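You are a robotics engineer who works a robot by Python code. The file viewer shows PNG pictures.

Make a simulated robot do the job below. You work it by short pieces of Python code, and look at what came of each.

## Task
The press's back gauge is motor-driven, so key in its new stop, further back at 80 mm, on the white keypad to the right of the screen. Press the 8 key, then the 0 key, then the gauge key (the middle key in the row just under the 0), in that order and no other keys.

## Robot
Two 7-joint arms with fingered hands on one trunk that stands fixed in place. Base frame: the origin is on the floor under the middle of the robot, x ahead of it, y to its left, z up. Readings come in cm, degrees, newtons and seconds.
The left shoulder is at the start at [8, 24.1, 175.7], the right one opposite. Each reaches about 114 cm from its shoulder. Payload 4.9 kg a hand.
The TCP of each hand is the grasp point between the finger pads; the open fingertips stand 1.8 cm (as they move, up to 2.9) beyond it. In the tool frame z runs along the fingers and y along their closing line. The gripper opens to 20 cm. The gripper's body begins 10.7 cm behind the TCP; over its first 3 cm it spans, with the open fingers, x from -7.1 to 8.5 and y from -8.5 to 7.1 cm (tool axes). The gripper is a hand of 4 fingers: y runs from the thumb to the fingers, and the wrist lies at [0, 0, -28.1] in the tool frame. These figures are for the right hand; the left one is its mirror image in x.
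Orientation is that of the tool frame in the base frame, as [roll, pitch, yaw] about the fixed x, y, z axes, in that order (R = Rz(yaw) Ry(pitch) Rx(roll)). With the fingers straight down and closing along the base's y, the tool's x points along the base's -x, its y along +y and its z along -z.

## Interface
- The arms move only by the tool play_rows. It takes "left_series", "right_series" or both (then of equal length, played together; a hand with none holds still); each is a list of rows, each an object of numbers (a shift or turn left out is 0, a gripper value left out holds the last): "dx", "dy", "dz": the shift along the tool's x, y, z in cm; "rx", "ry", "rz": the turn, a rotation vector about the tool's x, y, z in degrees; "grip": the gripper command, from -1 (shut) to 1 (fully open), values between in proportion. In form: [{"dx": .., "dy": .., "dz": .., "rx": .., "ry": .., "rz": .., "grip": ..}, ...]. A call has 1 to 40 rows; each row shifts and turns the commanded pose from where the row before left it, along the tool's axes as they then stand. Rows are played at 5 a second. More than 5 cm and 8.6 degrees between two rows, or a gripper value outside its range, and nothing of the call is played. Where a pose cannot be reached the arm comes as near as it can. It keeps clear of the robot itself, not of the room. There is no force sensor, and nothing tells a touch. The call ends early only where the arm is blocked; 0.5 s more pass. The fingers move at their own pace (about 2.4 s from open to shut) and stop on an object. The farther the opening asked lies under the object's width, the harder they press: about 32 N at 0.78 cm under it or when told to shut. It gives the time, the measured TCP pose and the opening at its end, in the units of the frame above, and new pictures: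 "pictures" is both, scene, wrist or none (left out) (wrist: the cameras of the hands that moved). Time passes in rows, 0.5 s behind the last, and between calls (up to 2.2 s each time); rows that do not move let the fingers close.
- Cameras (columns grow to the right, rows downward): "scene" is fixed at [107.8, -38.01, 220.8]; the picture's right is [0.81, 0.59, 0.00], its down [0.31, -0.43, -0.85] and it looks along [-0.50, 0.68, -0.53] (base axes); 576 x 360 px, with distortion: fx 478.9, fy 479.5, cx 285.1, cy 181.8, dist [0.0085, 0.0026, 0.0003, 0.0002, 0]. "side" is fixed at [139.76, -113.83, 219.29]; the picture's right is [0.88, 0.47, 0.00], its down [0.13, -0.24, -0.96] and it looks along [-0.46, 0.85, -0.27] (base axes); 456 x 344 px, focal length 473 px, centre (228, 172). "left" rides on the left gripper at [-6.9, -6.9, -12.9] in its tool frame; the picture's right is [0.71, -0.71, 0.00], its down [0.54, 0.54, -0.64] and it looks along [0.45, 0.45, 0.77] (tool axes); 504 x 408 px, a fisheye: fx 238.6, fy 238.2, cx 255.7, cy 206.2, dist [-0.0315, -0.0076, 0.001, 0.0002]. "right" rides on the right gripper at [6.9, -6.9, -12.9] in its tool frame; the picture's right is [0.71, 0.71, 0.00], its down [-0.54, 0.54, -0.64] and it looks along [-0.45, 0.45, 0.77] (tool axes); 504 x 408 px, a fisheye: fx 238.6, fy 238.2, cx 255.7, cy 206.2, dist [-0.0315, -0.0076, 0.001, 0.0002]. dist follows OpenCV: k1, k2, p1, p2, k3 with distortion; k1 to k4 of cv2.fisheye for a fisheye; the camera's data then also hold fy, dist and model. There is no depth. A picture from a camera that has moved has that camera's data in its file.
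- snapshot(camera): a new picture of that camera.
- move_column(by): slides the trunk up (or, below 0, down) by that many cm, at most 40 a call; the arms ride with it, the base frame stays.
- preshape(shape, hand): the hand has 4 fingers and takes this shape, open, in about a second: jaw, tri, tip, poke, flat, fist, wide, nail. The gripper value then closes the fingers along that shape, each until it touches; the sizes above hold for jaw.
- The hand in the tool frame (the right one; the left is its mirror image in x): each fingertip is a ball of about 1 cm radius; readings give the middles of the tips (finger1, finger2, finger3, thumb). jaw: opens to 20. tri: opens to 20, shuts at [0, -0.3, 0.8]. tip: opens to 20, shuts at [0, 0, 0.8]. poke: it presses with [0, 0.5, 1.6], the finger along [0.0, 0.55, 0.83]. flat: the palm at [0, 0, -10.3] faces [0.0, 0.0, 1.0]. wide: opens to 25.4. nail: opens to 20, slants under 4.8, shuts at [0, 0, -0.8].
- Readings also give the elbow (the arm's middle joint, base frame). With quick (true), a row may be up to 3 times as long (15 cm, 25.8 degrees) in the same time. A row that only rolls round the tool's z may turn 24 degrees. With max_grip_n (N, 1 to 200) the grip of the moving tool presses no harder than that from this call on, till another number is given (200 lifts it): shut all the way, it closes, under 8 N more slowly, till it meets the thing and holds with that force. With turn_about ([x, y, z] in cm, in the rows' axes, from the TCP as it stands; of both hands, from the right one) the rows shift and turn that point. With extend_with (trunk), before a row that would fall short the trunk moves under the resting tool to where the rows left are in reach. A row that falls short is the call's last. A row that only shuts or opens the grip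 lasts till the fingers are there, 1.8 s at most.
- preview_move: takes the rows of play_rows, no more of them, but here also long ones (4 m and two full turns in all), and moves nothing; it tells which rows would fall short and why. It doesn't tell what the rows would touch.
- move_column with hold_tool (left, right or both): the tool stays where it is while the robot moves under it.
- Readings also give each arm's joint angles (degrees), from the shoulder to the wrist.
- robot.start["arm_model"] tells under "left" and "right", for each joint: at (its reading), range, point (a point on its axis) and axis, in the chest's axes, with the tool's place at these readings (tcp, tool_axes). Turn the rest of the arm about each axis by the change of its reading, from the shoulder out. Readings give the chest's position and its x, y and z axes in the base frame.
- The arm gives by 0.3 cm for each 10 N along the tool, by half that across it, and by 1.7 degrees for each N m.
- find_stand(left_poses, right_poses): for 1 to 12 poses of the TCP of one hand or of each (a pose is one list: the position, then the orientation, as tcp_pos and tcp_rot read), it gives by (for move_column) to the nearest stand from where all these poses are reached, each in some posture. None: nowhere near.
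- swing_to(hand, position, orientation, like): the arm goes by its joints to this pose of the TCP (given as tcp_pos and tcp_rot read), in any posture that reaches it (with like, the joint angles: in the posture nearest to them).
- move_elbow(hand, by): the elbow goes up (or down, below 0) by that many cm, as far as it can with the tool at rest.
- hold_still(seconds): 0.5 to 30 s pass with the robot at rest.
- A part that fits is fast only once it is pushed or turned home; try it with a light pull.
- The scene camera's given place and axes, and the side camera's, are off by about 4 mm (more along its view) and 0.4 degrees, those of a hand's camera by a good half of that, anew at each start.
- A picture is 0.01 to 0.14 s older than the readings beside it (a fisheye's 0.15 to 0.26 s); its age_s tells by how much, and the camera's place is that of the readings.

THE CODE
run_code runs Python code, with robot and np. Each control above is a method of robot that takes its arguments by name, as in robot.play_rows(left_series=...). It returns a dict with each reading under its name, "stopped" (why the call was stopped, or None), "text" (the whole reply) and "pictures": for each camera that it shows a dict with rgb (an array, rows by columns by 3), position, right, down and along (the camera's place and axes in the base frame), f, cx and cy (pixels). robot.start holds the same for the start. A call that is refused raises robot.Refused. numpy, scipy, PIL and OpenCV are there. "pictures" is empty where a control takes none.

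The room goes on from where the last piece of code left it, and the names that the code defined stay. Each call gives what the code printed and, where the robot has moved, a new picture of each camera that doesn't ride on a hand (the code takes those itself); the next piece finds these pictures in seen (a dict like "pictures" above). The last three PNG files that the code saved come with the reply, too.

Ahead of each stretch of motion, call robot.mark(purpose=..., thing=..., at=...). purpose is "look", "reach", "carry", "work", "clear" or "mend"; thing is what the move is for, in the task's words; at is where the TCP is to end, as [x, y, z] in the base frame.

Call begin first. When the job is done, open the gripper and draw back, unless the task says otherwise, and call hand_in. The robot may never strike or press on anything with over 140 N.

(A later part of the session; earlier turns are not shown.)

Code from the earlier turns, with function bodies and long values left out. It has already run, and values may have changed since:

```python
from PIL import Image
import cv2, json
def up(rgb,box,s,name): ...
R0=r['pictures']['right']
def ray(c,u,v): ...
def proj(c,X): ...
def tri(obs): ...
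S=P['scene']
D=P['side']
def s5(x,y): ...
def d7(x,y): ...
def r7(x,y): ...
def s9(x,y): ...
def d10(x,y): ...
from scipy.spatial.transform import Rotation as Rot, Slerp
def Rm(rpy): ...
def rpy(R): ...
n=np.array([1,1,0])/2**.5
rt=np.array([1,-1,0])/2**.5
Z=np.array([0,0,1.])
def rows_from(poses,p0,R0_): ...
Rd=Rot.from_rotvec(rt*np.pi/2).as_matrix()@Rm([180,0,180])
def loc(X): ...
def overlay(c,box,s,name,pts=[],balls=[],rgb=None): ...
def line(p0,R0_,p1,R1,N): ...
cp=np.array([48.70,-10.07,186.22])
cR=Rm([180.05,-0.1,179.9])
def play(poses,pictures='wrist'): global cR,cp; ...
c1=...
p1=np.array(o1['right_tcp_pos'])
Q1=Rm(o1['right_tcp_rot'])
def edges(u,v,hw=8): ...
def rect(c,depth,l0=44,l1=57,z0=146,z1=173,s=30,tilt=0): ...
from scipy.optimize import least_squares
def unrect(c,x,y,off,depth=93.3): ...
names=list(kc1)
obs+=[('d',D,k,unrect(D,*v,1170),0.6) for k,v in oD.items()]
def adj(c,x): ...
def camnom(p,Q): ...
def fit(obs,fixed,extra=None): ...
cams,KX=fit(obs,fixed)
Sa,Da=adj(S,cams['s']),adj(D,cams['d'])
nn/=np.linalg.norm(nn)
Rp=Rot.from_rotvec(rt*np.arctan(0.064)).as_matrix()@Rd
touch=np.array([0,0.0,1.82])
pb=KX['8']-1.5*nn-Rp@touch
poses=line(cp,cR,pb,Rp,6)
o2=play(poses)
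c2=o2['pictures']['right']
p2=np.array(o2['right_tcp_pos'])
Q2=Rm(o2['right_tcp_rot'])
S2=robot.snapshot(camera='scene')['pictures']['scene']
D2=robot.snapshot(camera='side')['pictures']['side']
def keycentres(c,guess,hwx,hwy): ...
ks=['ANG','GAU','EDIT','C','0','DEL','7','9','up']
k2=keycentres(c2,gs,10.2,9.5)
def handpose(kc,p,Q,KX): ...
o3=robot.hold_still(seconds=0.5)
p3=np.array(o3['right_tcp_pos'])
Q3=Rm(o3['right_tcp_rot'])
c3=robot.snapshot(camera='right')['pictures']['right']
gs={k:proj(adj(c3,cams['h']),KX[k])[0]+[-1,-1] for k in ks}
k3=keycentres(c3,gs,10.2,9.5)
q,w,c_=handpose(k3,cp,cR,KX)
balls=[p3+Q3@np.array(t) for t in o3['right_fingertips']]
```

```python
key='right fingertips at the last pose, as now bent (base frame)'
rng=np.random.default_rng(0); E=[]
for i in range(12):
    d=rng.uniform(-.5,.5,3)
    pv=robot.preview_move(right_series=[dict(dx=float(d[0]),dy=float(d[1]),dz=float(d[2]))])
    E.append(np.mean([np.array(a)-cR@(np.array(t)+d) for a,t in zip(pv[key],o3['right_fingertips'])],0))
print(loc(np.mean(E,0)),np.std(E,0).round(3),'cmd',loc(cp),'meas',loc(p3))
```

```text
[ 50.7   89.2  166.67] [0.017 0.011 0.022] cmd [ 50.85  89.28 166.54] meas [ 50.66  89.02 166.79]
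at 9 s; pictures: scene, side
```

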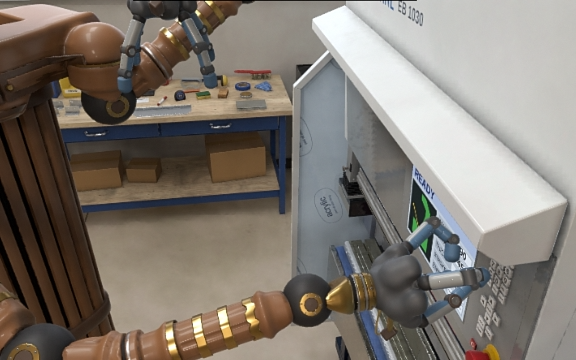

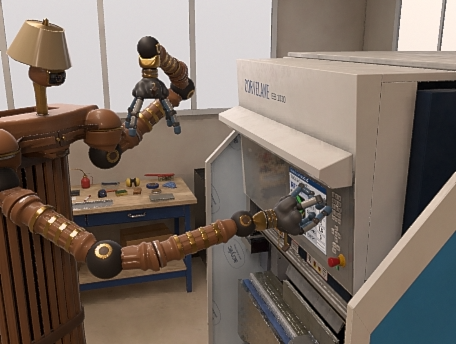

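```python
obs2=obs+[('h',c3,k,v,0.2) for k,v in k3.items()]
S3=seen['scene'];D3=seen['side']
import inspect
# c1 was taken while the hand was still settling: loosen its pose prior
def fit2(obs,fixed,sig):
    hc=[c1,R0,c3]
    def unpack(x):
        cams={'h':x[:6],'s':x[6:12],'d':x[12:18]}; d0,tl,yw=x[18:21]
        L=x[21:21+2*len(names)].reshape(-1,2)
        X={k:l*rt+z*Z+(d0+tl*(z-165)+yw*(l-50.8))*n for k,(l,z) in zip(names,L)}
        return cams,X,x[21+2*len(names):].reshape(-1,6)
    def res(x):
        cams,X,pn=unpack(x); r=[]
        cc={id(c):adj(c,cams['h']+pn[i]) for i,c in enumerate(hc)}; cc[id(S)]=adj(S,cams['s']); cc[id(D)]=adj(D,cams['d'])
        for t,c,k,uv,sg in obs: r+=list((proj(cc[id(c)],X[k])[0]-uv)/sg)
        for t,c,P_,uv,sg in fixed: r+=list((proj(adj(c,cams[t]),P_)[0]-uv)/sg)
        r+=list(cams['h']/np.array([.15,.15,.2,.2,.2,.2]))+list(cams['s']/np.array([.3,.3,.6,.3,.3,.3]))+list(cams['d']/np.array([.3,.3,.6,.3,.3,.3]))
        r+=list((pn/sig).ravel())+[x[20]/0.02]
        cn=adj(camnom(np.zeros(3),np.eye(3)),cams['h'])
        r+=[(proj(cn,np.array([[0,3.35,-3.9],[-3.35,0,-3.9]]))[:,0].mean()-257.3)/.5,(proj(cn,np.array([[11,0,.8],[0,-11,.8]]))[:,0].mean()-256.7)/.5]
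        return np.array(r)
    x0=np.r_[np.zeros(18),92.7,-.064,0,np.array([[KX[k]@rt,KX[k][2]] for k in names]).ravel(),np.zeros(18)]
    f=least_squares(res,x0); cams,X,pn=unpack(f.x); sd=np.sqrt(np.diag(np.linalg.inv(f.jac.T@f.jac)))
    print('chi2',round(2*f.cost,1),{k:v.round(2) for k,v in cams.items()}); print('plane',f.x[18:21].round(3),sd[18:21].round(3),pn.round(2))
    for k in ['7','8','9','0','GAU']: print(k,loc(X[k]))
    return cams,X
sig=np.array([[.1,.3,.3,.3,.1,.1],[.05,.05,.05,.1,.1,.1],[.05,.05,.05,.1,.1,.1]])
vis=np.array([0,-0.28,0.72])
fx=[('s',S,p3+Q3@vis,np.array([440+432/10-.5,225+502/10-.5]),1.0),('d',D,p3+Q3@vis,np.array([295+435/13-.5,175+452/13-.5]),0.8),
    ('s',S,p1+Q1@vis,np.array([400+387/8-.5,225+438/8-.5]),1.0),('d',D,p1+Q1@vis,np.array([280+345/11-.5,180+355/11-.5]),1.0)]
cams0,KX0=fit2(obs2,[],sig)
cams2,KX2=fit2(obs2,fx,sig)
print('8 in tool frame',(Q3.T@(KX2['8']-p3)).round(2),(Q3.T@(KX0['8']-p3)).round(2))
overlay(adj(S3,cams2['s']),(440,225,530,325),10,'b.png',balls=balls[3:],pts=list(KX2.values()))
Image.fromarray(np.hstack([rect(adj(c3,cams2['h']),KX2['0']@n,l0=46,l1=56,z0=158,z1=172,s=60,tilt=-.064),rect(adj(S,cams2['s']),KX2['0']@n,l0=46,l1=56,z0=158,z1=172,s=60,tilt=-.064)])).save('a.png')
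```

```text
chi2 14.0 {'h': array([-0.09,  0.02, -0.04, -0.07, -0.01,  0.06]), 's': array([-0.04,  0.09, -0.2 , -0.42,  0.07, -0.03]), 'd': array([-0.08,  0.  ,  0.16,  0.03, -0.23,  0.04])}
plane [ 9.2749e+01 -6.4000e-02 -1.0000e-03] [0.164 0.007 0.011] [[-0.04 -0.05  0.05  0.01 -0.03  0.02]
 [ 0.    0.   -0.   -0.03  0.03 -0.01]
 [ 0.   -0.   -0.    0.01  0.01  0.  ]]
7 [ 48.97  92.64 166.7 ]
8 [ 50.89  92.64 166.66]
9 [ 52.84  92.64 166.7 ]
0 [ 50.9   92.77 164.71]
GAU [ 50.9   92.9  162.73]
chi2 17.3 {'h': array([-0.09,  0.09,  0.02, -0.1 , -0.  ,  0.07]), 's': array([-0.04,  0.05, -0.17, -0.4 ,  0.07, -0.05]), 'd': array([-0.07, -0.01,  0.19,  0.06, -0.24,  0.02])}
plane [ 9.2734e+01 -6.5000e-02 -1.0000e-03] [0.099 0.007 0.011] [[-0.03 -0.05  0.06  0.01 -0.03  0.02]
 [ 0.01  0.   -0.   -0.03  0.03 -0.01]
 [ 0.01  0.01  0.   -0.    0.02  0.  ]]
7 [ 48.96  92.62 166.8 ]
8 [ 50.88  92.62 166.76]
9 [ 52.82  92.62 166.79]
0 [ 50.89  92.75 164.81]
GAU [ 50.89  92.87 162.82]
8 in tool frame [ 0.03 -0.32  3.59] [ 0.09 -0.4   3.61]
at 9 s; pictures: b.png, a.png
```

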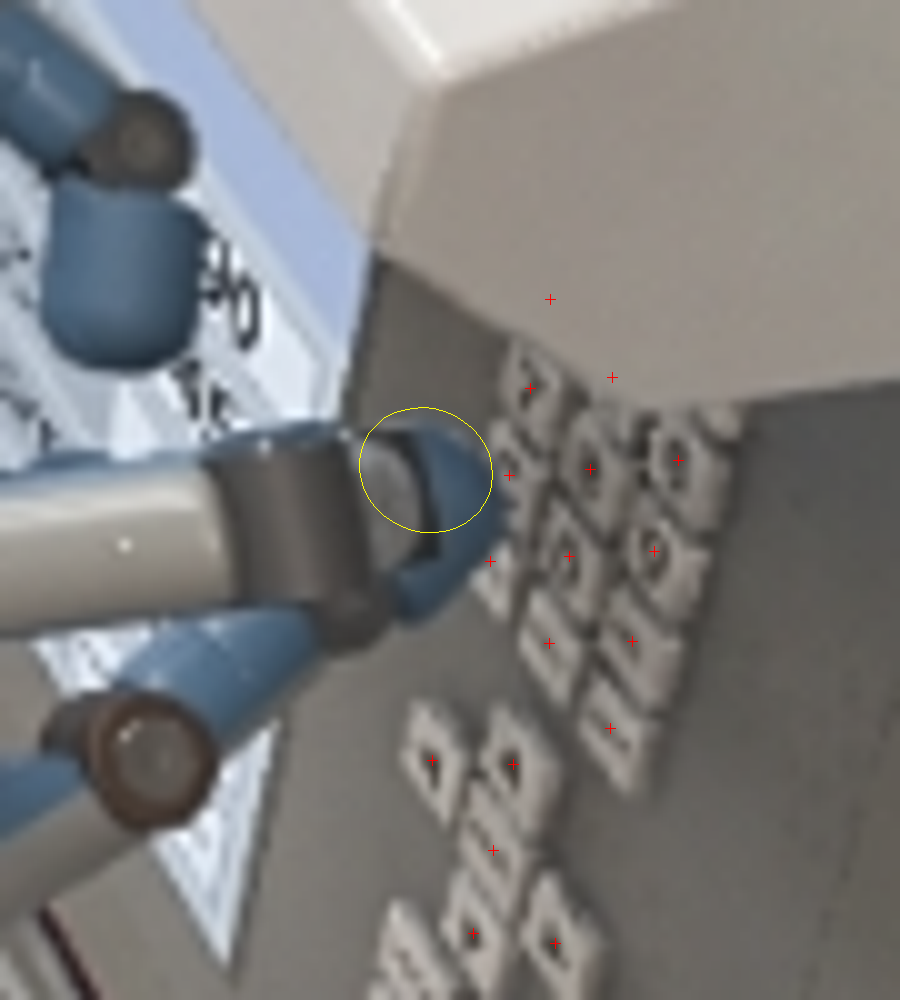

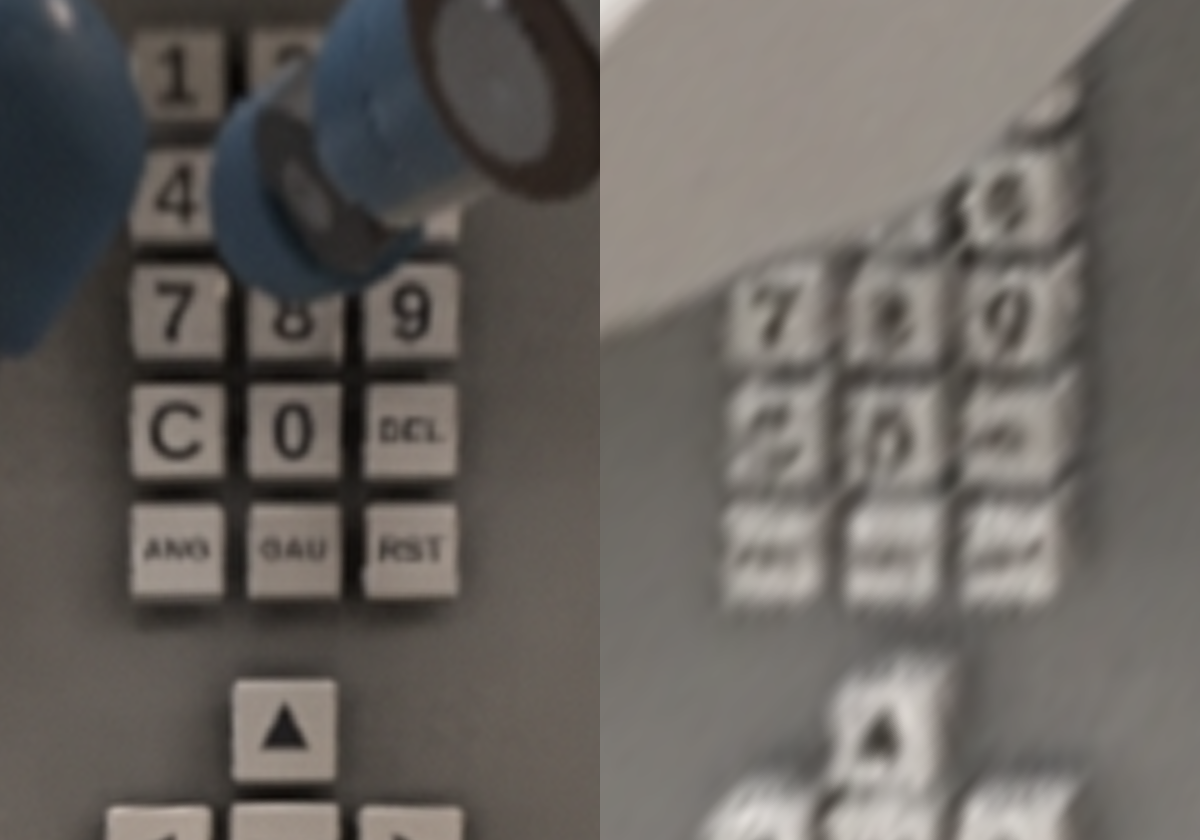

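```python
cams=cams2; KX={k:(2*KX2[k]+KX0[k])/3 for k in KX2}
cp=(p3+np.array([0,0,0.03])); cR=Rp   # rows count from where the hand really stands
touch=np.array([0,-0.08,1.85])
def at(k,gap): return KX[k]-gap*nn-Rp@touch
def blend(a,b,t): return a+(b-a)*t
def press_poses(k,gaps,lat):
    g0=(at(k,0)-cp)@nn; side0=cp-at(k,g0)
    return [(at(k,g)+side0*(1-l),Rp) for g,l in zip(gaps,lat)]
poses=press_poses('8',[1.3,0.7,0.15,-0.3,-0.6,-0.6,-0.3,0.5,1.1,1.3],[.55,1,1,1,1,1,1,1,1,1])
print([{k:round(v,2) for k,v in r_.items() if k[0]=='d'} for r_ in rows_from(poses,cp,cR)])
robot.mark(purpose='work',thing='8 key',at=[float(v) for v in at('8',-0.6)])
o4=play(poses)
c4=o4['pictures']['right']
S4=robot.snapshot(camera='scene')['pictures']['scene'];D4=robot.snapshot(camera='side')['pictures']['side']
def scr(cs,name):
    Image.fromarray(np.hstack([rect(c,KX['0']@n+.5,l0=30,l1=46,z0=144,z1=172,s=22,tilt=-.064) for c in cs])).save(name)
scr([adj(D3,cams['d']),adj(D4,cams['d']),adj(S4,cams['s']),adj(c4,cams['h'])],'a.png')
up(c4['rgb'][::-1,::-1].copy(),(0,0,504,408),2,'b.png')
```

```text
[{'dx': 0.04, 'dy': -0.17, 'dz': 0.45}, {'dx': 0.03, 'dy': -0.14, 'dz': 0.6}, {'dx': -0.0, 'dy': -0.0, 'dz': 0.55}, {'dx': 0.0, 'dy': 0.0, 'dz': 0.45}, {'dx': 0.0, 'dy': -0.0, 'dz': 0.3}, {'dx': 0.0, 'dy': 0.0, 'dz': 0.0}, {'dx': -0.0, 'dy': 0.0, 'dz': -0.3}, {'dx': 0.0, 'dy': -0.0, 'dz': -0.8}, {'dx': -0.0, 'dy': -0.0, 'dz': -0.6}, {'dx': -0.0, 'dy': 0.0, 'dz': -0.2}]
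stopped None t 11.6
cmd [ 50.82  89.48 166.58] meas [ 50.87  89.82 166.52] rot err [ 0.17 -0.08 -0.23]
[[3.36, 0.0, -3.92], [-0.01, 3.32, -3.83], [-3.35, 0.0, -3.9], [0.0, 0.06, 0.85]] [1.9, 66.7, -62.2, 61.1, 18.8, -8.4, -9.1] [49.68, -21.74, 159.89] [0.66, 0.32, 175.73]
at 12 s; pictures: scene, side, a.png, b.png
```

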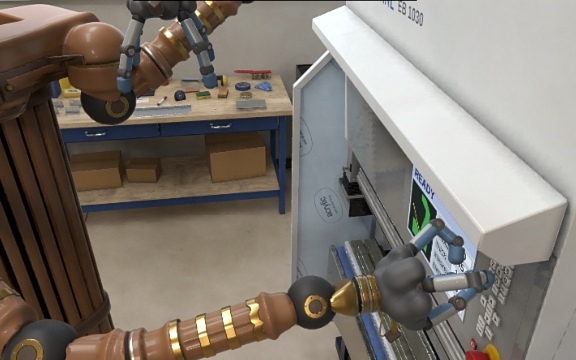

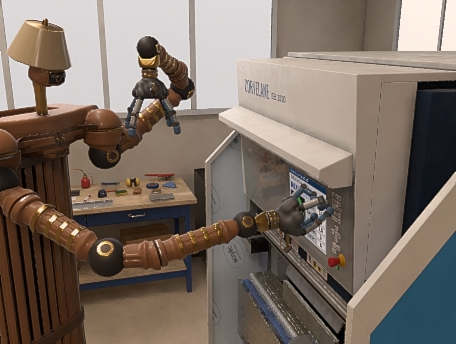

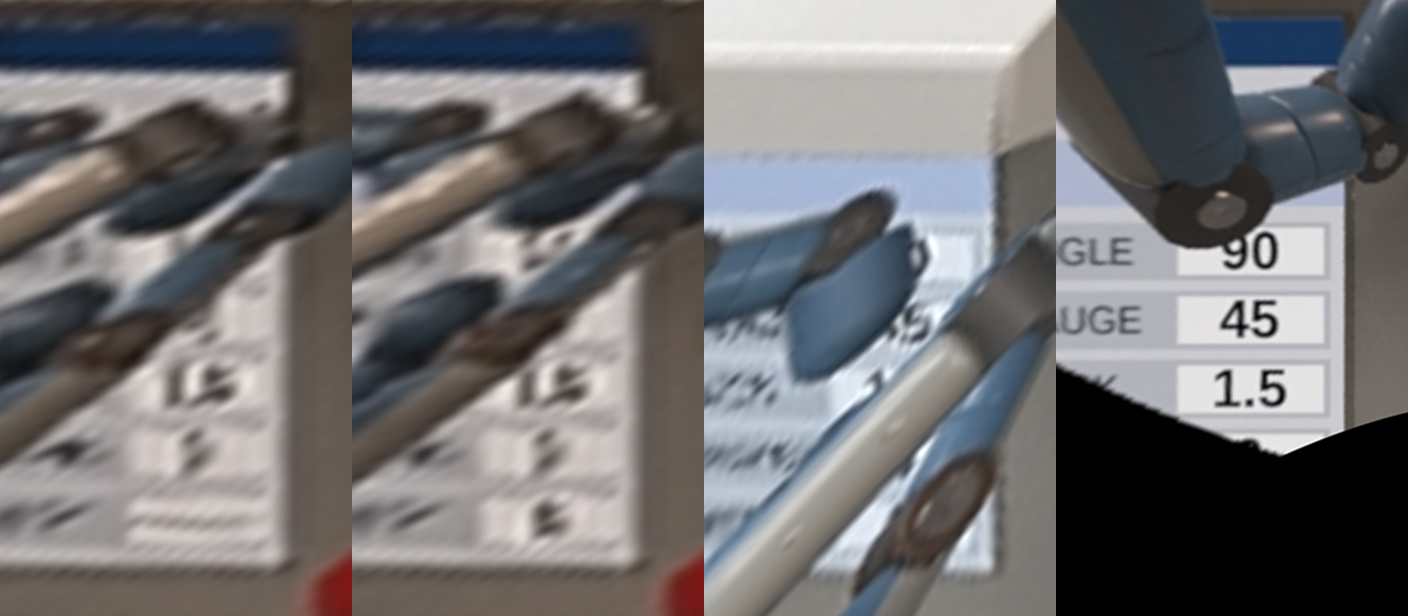

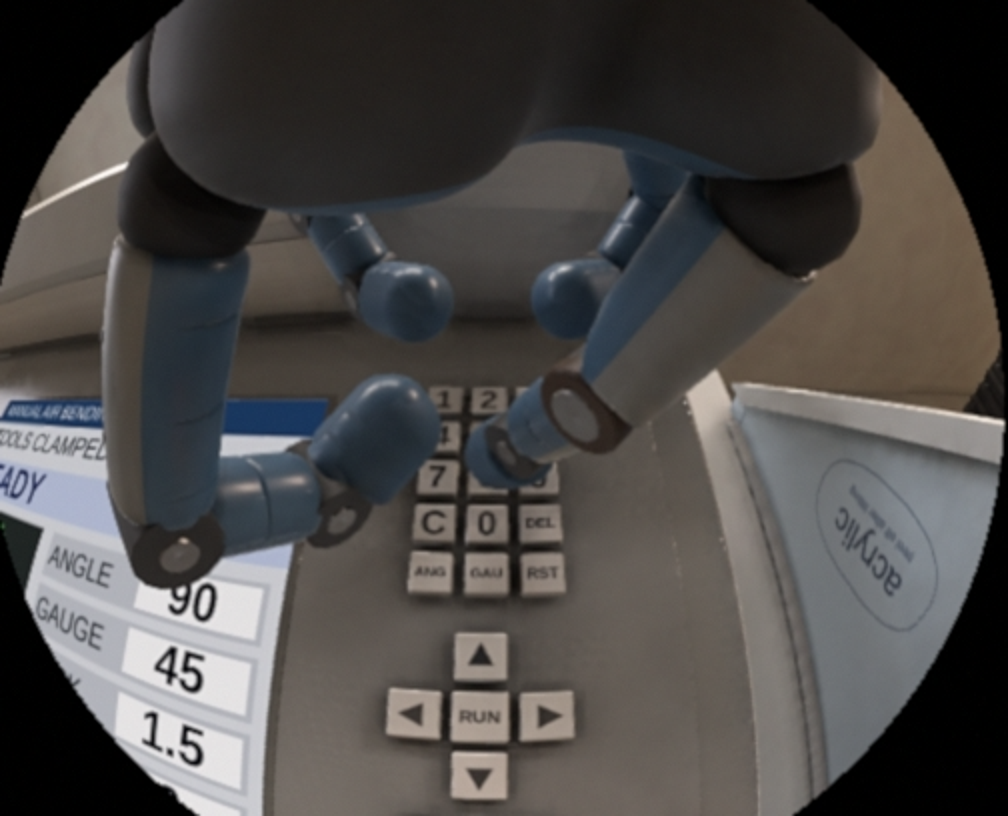

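```python
gs={k:proj(adj(c4,cams['h']),KX[k])[0] for k in ['ANG','GAU','EDIT','C','0','DEL','7']}
k4=keycentres(c4,gs,10.8,9.8)
q,w,c_=handpose(k4,cp,cR,KX); print('seen',loc(q),w,c_,'cmd',loc(cp))
poses=press_poses('0',[1.35,1.35,1.1,0.65,0.15,-0.3,-0.6,-0.6,-0.3,0.5,1.1,1.4],[.25,.65,.95,1,1,1,1,1,1,1,1,1])
if np.linalg.norm((q-cp)-((q-cp)@nn)*nn)<0.25:
    robot.mark(purpose='work',thing='0 key',at=[float(v) for v in at('0',-0.6)])
    o5=play(poses)
    c5=o5['pictures']['right']
    S5=robot.snapshot(camera='scene')['pictures']['scene'];D5=robot.snapshot(camera='side')['pictures']['side']
    scr([adj(D4,cams['d']),adj(D5,cams['d']),adj(S5,cams['s']),adj(c5,cams['h'])],'a.png')
    up(c5['rgb'][::-1,::-1].copy(),(0,0,504,408),2,'b.png')
```

```text
seen [ 51.11  89.63 166.58] [-0.02 -0.09 -0.03] 5.4 cmd [ 50.82  89.48 166.58]
at 12 s; pictures: none, as the robot has not moved
```

```python
print(loc(c4['position']),loc(camnom(np.array(o4['right_tcp_pos']),Rm(o4['right_tcp_rot']))['position']))
for k in k4: print(k,k4[k].round(1),gs[k].round(1))
o4b=robot.hold_still(seconds=0.5)
c4b=robot.snapshot(camera='right')['pictures']['right']
print('meas',loc(o4b['right_tcp_pos']),Rot.from_matrix(cR.T@Rm(o4b['right_tcp_rot'])).as_rotvec(degrees=True).round(2),o4b['right_joint angles'],o4b['chest position'],o4b['chest axes'])
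k4b=keycentres(c4b,k4,10.8,9.8)
for k in k4: print(k,k4b[k].round(1),proj(adj(c4b,cams['h']),KX[k])[0].round(1))
q,w,c_=handpose(k4b,cp,cR,KX); print('seen',loc(q),w,c_,'cmd',loc(cp))
overlay(adj(c4b,cams['h']),(190,80,330,220),7,'a.png',pts=list(KX.values()))
```

```text
[ 51.05  77.26 156.05] [ 50.87  77.53 156.01]
ANG [288.  121.6] [286.1 121.8]
GAU [260.1 121. ] [258.6 121. ]
EDIT [232.1 121.2] [231.  121.2]
C [286.1 146.2] [284.5 146.6]
0 [259.8 145.6] [258.3 146. ]
DEL [233.6 146.1] [232.1 146.2]
7 [284.1 169.1] [282.5 169. ]
meas [ 50.88  89.84 166.51] [ 0.17 -0.08 -0.23] [2.1, 66.7, -62.3, 61.2, 18.9, -8.4, -9.1] [0.69, 0.39, 175.73] [[1.0, 0.0, -0.0045], [0.0, 1.0, -0.0019], [0.0045, 0.0019, 1.0]]
ANG [286.1 122.8] [286.2 121.9]
GAU [258.2 122.2] [258.7 121.1]
EDIT [230.  122.5] [231.1 121.3]
C [284.4 147.5] [284.6 146.7]
0 [257.8 147.2] [258.5 146.1]
DEL [231.2 147.3] [232.2 146.3]
7 [282.6 170.3] [282.7 169.2]
seen [ 50.97  89.78 166.55] [-0.   -0.13 -0.01] 5.0 cmd [ 50.82  89.48 166.58]
at 12 s; pictures: scene, side, a.png
```

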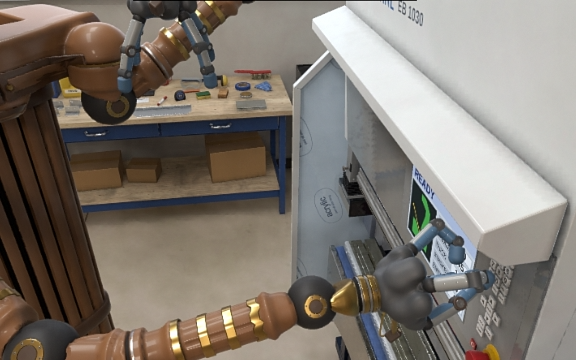

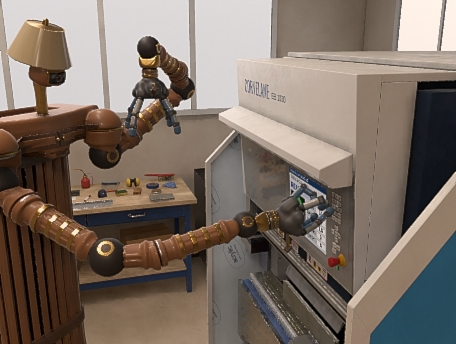

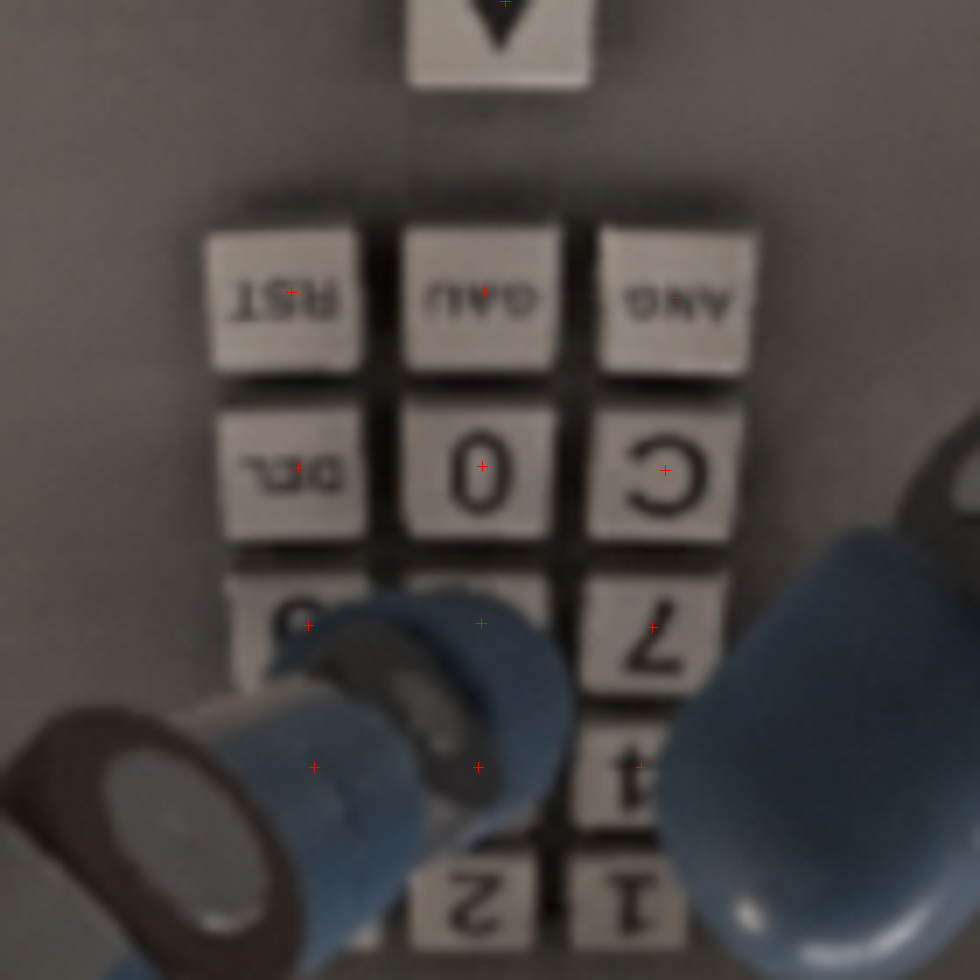

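```python
cp=cp+0.05*rt
poses=press_poses('0',[1.35,1.35,1.1,0.65,0.15,-0.3,-0.6,-0.6,-0.3,0.5,1.1,1.4],[.25,.65,.95,1,1,1,1,1,1,1,1,1])
robot.mark(purpose='work',thing='0 key',at=[float(v) for v in at('0',-0.6)])
o5=play(poses)
c5=o5['pictures']['right']
S5=robot.snapshot(camera='scene')['pictures']['scene'];D5=robot.snapshot(camera='side')['pictures']['side']
scr([adj(D4,cams['d']),adj(D5,cams['d']),adj(S5,cams['s']),adj(c5,cams['h'])],'a.png')
up(c5['rgb'][::-1,::-1].copy(),(0,0,504,408),2,'b.png')
gs={k:proj(adj(c5,cams['h']),KX[k])[0] for k in ['ANG','GAU','EDIT','C','up']}
k5=keycentres(c5,gs,10.6,9.8)
q,w,c_=handpose(k5,cp,cR,KX); print('seen',loc(q),w,c_,'cmd',loc(cp))
```

```text
stopped None t 14.9
cmd [ 50.83  89.51 164.63] meas [ 50.98  89.82 164.62] rot err [ 0.17 -0.08 -0.23]
[[3.36, 0.0, -3.92], [-0.01, 3.32, -3.83], [-3.35, 0.0, -3.9], [0.0, 0.06, 0.85]] [1.4, 65.1, -61.5, 60.1, 17.7, -7.0, -9.6] [49.8, -21.31, 158.67] [0.67, 0.35, 175.73]
seen [ 51.03  89.69 164.59] [-0.05 -0.12  0.03] 2.6 cmd [ 50.83  89.51 164.63]
at 15 s; pictures: scene, side, a.png, b.png
```

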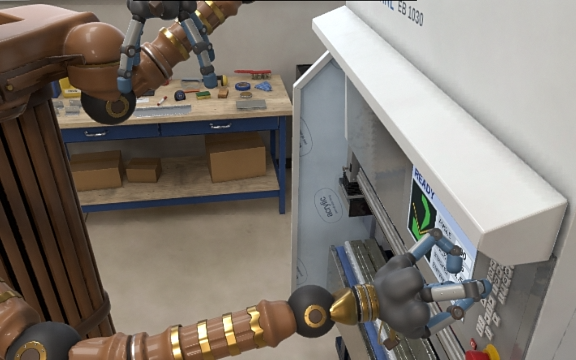

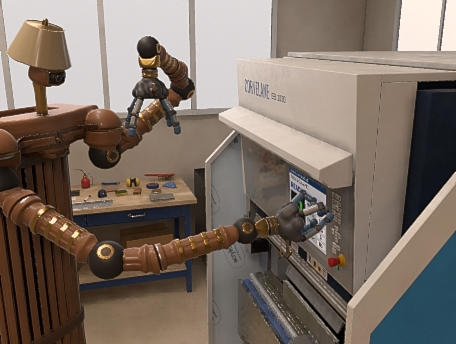

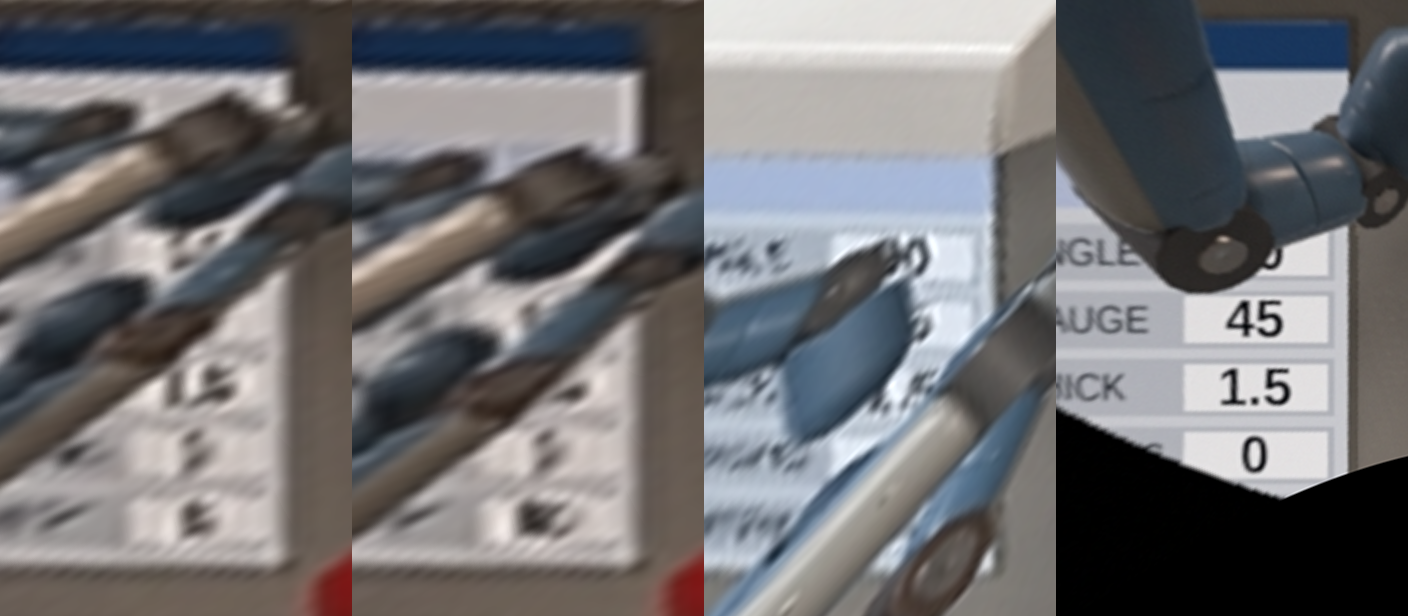

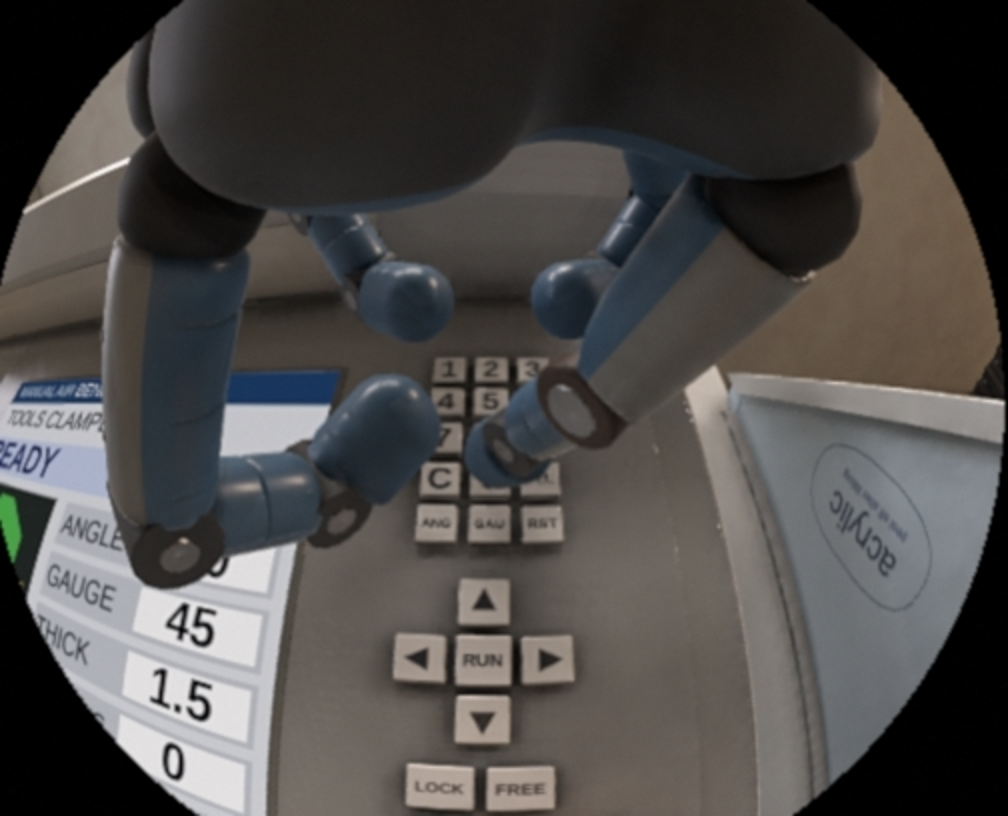

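```python
cp=cp+0.03*rt
poses=press_poses('GAU',[1.4,1.35,1.1,0.65,0.15,-0.3,-0.6,-0.6,-0.3,0.5,1.2,1.6],[.25,.65,.95,1,1,1,1,1,1,1,1,1])
robot.mark(purpose='work',thing='gauge key',at=[float(v) for v in at('GAU',-0.6)])
o6=play(poses)
c6=o6['pictures']['right']
S6=robot.snapshot(camera='scene')['pictures']['scene'];D6=robot.snapshot(camera='side')['pictures']['side']
scr([adj(D5,cams['d']),adj(D6,cams['d']),adj(S6,cams['s']),adj(c6,cams['h'])],'a.png')
up(c6['rgb'][::-1,::-1].copy(),(0,0,504,408),2,'b.png')
```

```text
stopped None t 17.9
cmd [ 50.84  89.44 162.63] meas [ 50.78  89.63 162.46] rot err [ 0.23  0.06 -0.21]
[[3.36, 0.0, -3.92], [-0.01, 3.32, -3.83], [-3.35, 0.0, -3.9], [0.0, 0.06, 0.85]] [1.1, 63.4, -60.7, 59.4, 16.5, -5.8, -10.2] [49.08, -21.04, 157.44] [0.81, 0.36, 175.76]
at 18 s; pictures: scene, side, a.png, b.png
```

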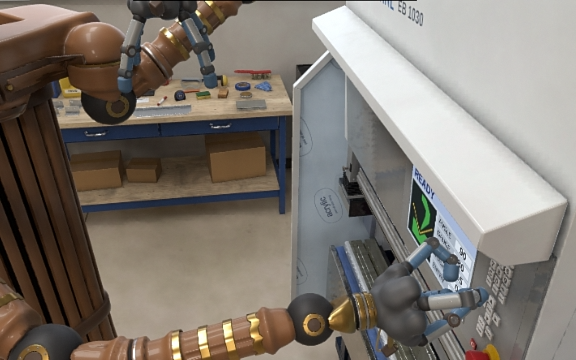

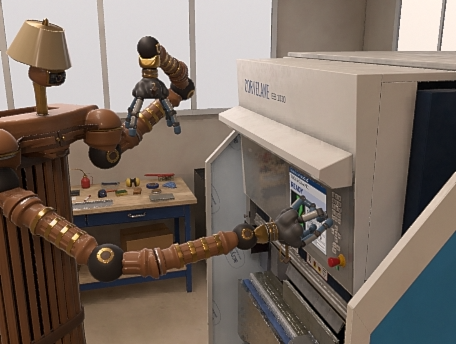

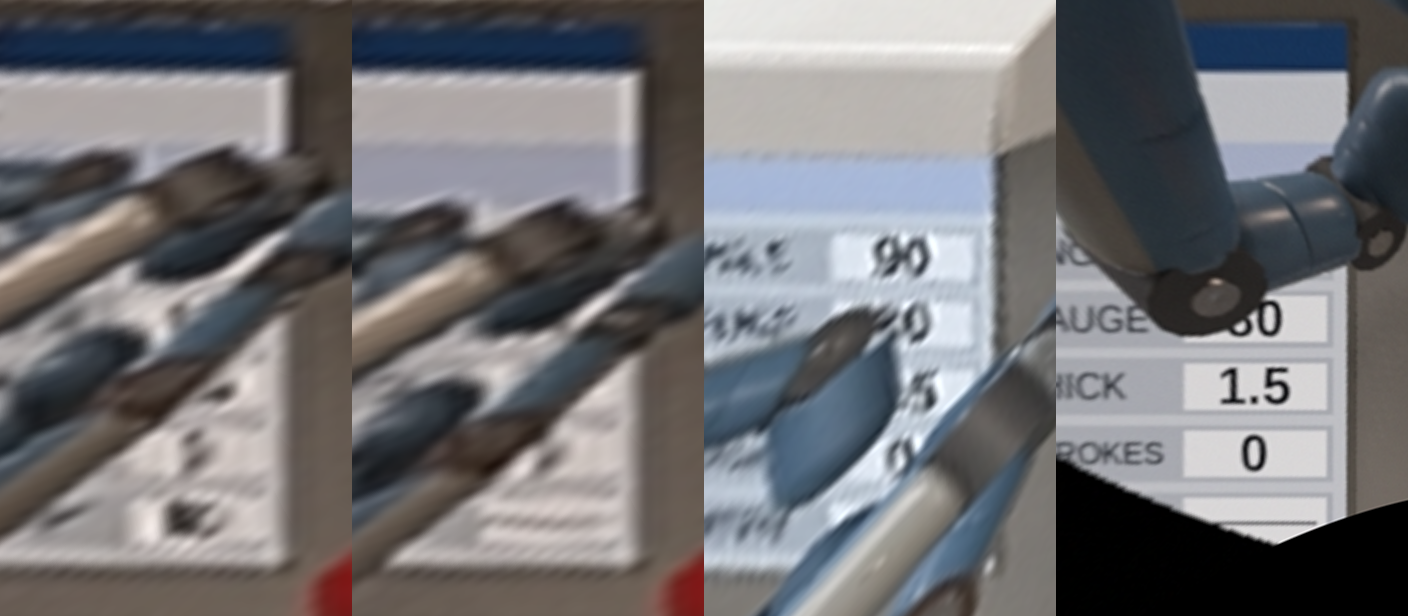

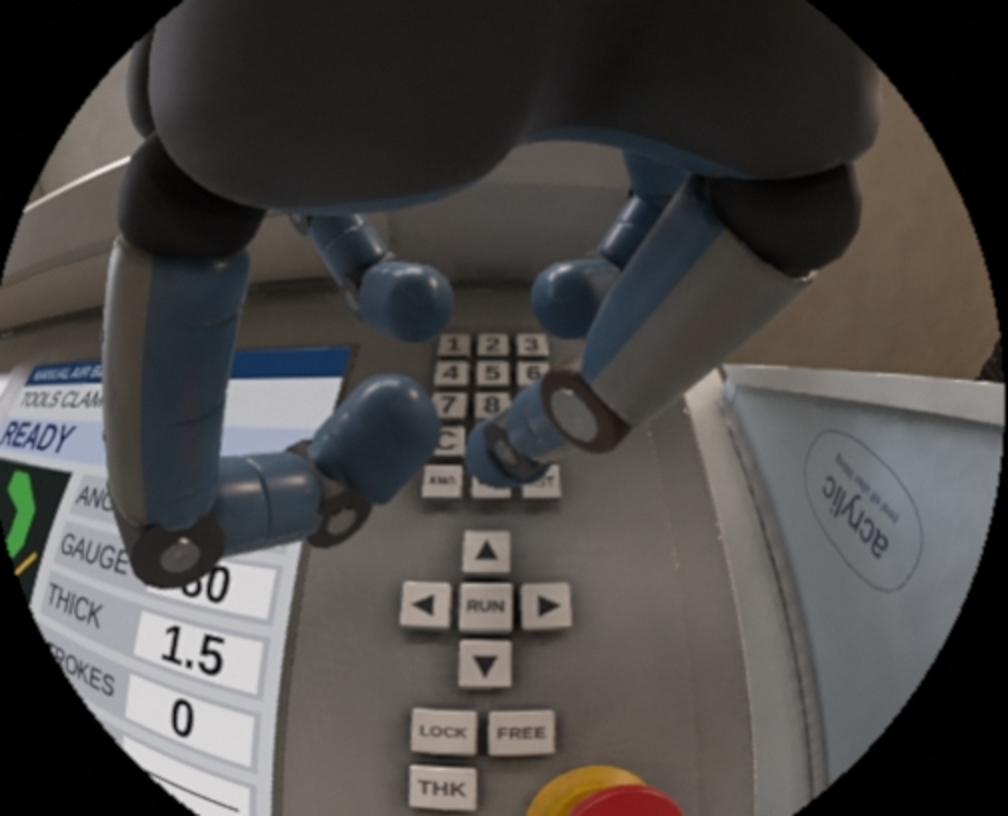

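```python
pe=cp-20*n
poses=line(cp,cR,pe,cR,9)
pv=robot.preview_move(right_series=rows_from(poses,cp,cR)); print(pv['text'])
if 'every row is in reach' in pv['text']:
    robot.mark(purpose='clear',thing='keypad',at=[float(v) for v in pe])
    o7=play(poses)
    o8=robot.preshape(shape='jaw',hand='right'); print(o8['text'])
    c8=robot.snapshot(camera='right')['pictures']['right']
    up(o7['pictures']['right']['rgb'][::-1,::-1].copy(),(0,0,504,408),2,'a.png')
    S8=robot.snapshot(camera='scene')['pictures']['scene']
    up(S8['rgb'],(400,150,576,360),5,'b.png')
    up(c8['rgb'][::-1,::-1].copy(),(0,0,504,408),2,'c.png')
```

```text
every row is in reach
right fingertips at the last pose, as now bent (base frame): [[80.9, 12.3, 159.8], [80.7, 12.2, 164.6], [84.0, 8.7, 164.6], [85.8, 13.8, 162.5]]
stopped None t 20.2
cmd [ 50.84  69.44 162.63] meas [ 50.9   69.59 162.5 ] rot err [ 0.1  -0.01 -0.22]
[[3.36, 0.0, -3.92], [-0.01, 3.32, -3.83], [-3.35, 0.0, -3.9], [0.0, 0.06, 0.85]] [29.3, 50.0, -70.6, 101.1, 16.8, -21.5, -13.7] [40.62, -37.93, 148.09] [0.7, 0.21, 175.8]
time: 21.1
left_tcp_pos: [32.94, 24.25, 188.47]
left_tcp_rot: [-179.9, -0.2, -180.0]
left_gripper_width: 19.98
left_shape: jaw
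left_fingertips: [[-11.05, -0.05, 0.83], [-0.03, 10.95, 0.84], [11.0, -0.03, 0.76], [-0.07, -10.92, 0.76]]
left_joint angles: [72.9, 116.9, -34.8, 124.4, -33.0, 110.4, -13.0]
left_elbow: [21.41, 60.23, 198.79]
right_tcp_pos: [85.16, 13.23, 162.48]
right_tcp_rot: [85.1, 45.2, 131.4]
right_gripper_width: 19.47
right_shape: jaw
right_fingertips: [[10.93, -0.02, 0.94], [-0.01, 10.87, 0.93], [-10.95, -0.03, 0.89], [-0.03, -10.71, 1.06]]
right_joint angles: [29.4, 50.0, -70.7, 101.2, 16.8, -21.5, -13.7]
right_elbow: [40.62, -37.93, 148.09]
trunk travel left (down, up): [-77.5, 6.5]
chest position: [0.72, 0.23, 175.8]
chest axes: [[1.0, 0.0, -0.0039], [0.0, 1.0, -0.0012], [0.0039, 0.0012, 1.0]]
at 21 s; pictures: scene, side, a.png, b.png, c.png
```

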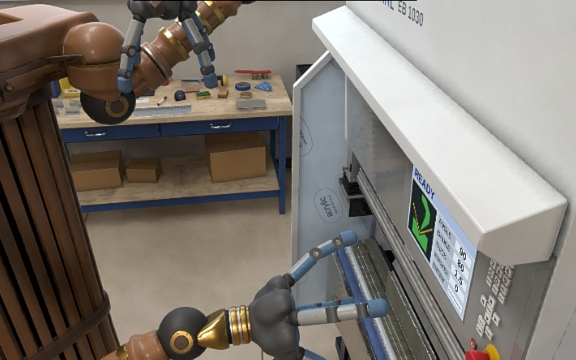

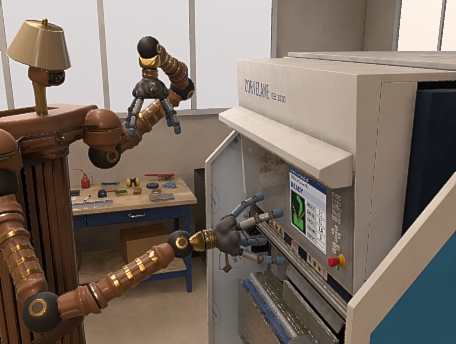

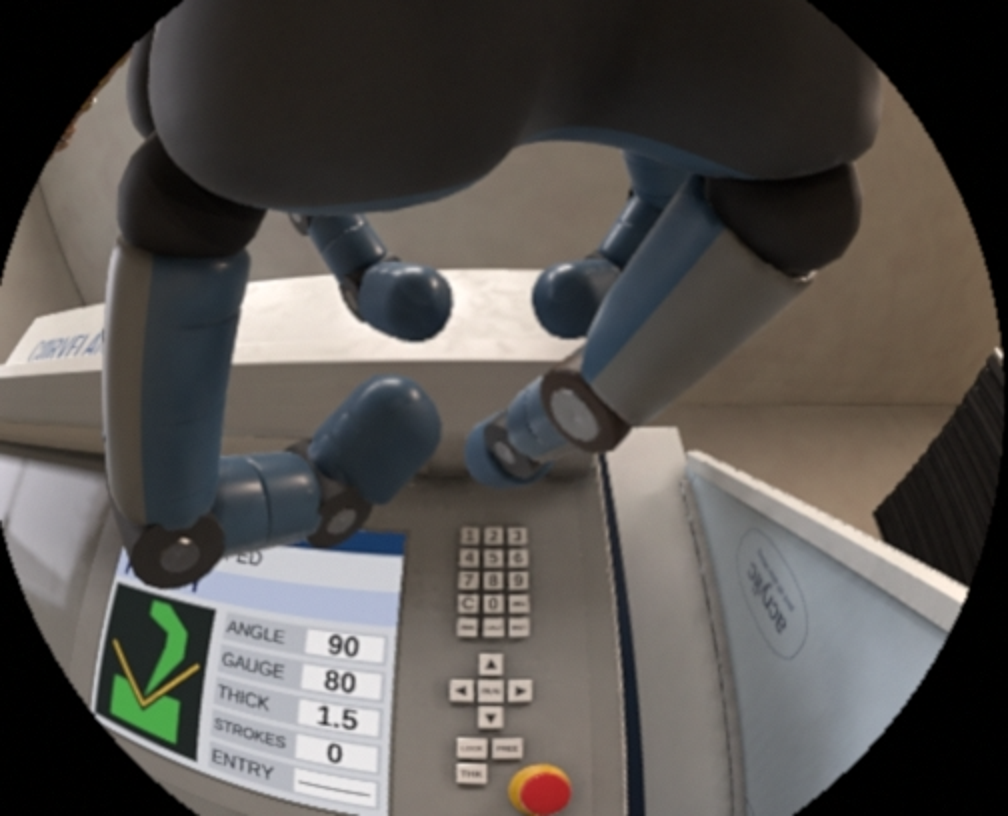

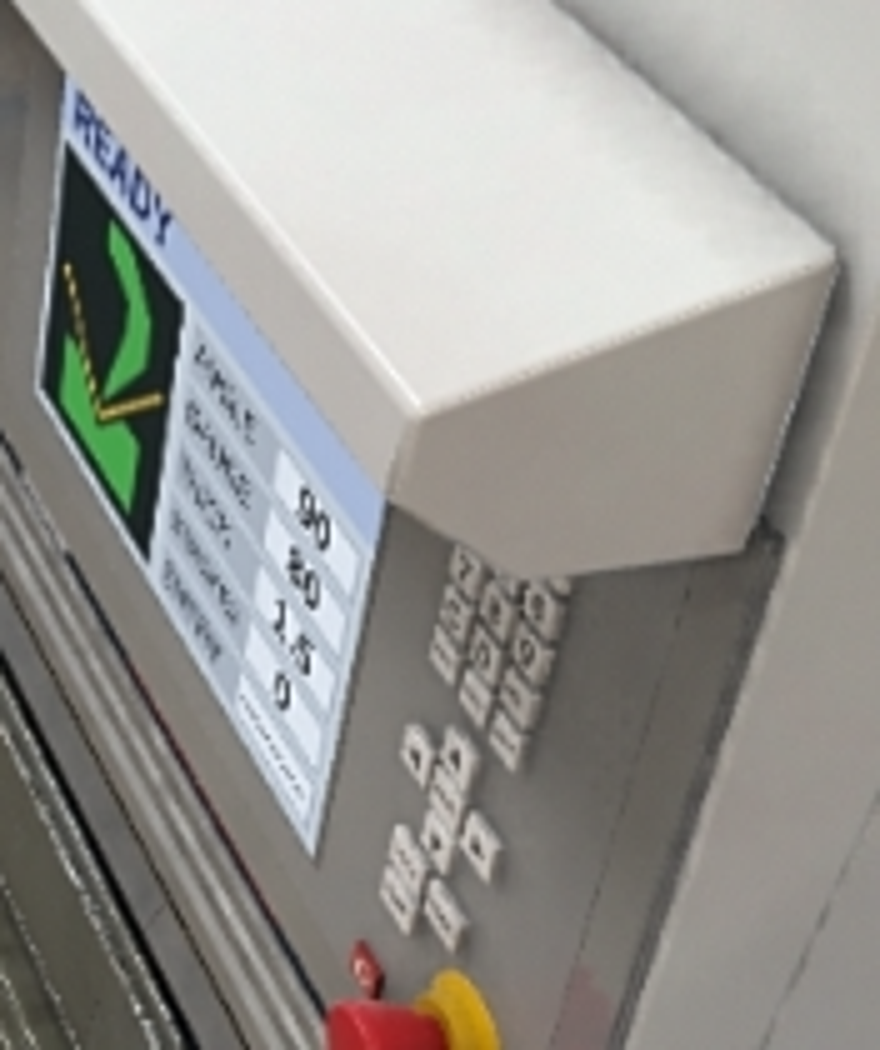

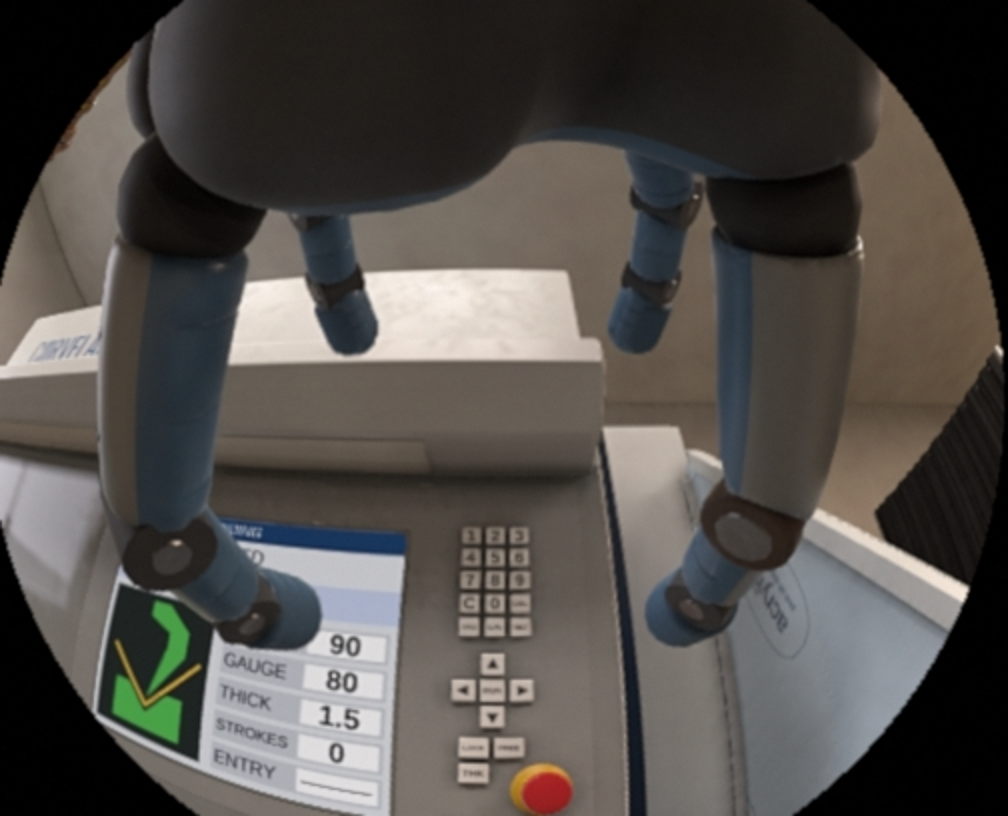

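Request:
hand_in()

```text
Handed in.
```

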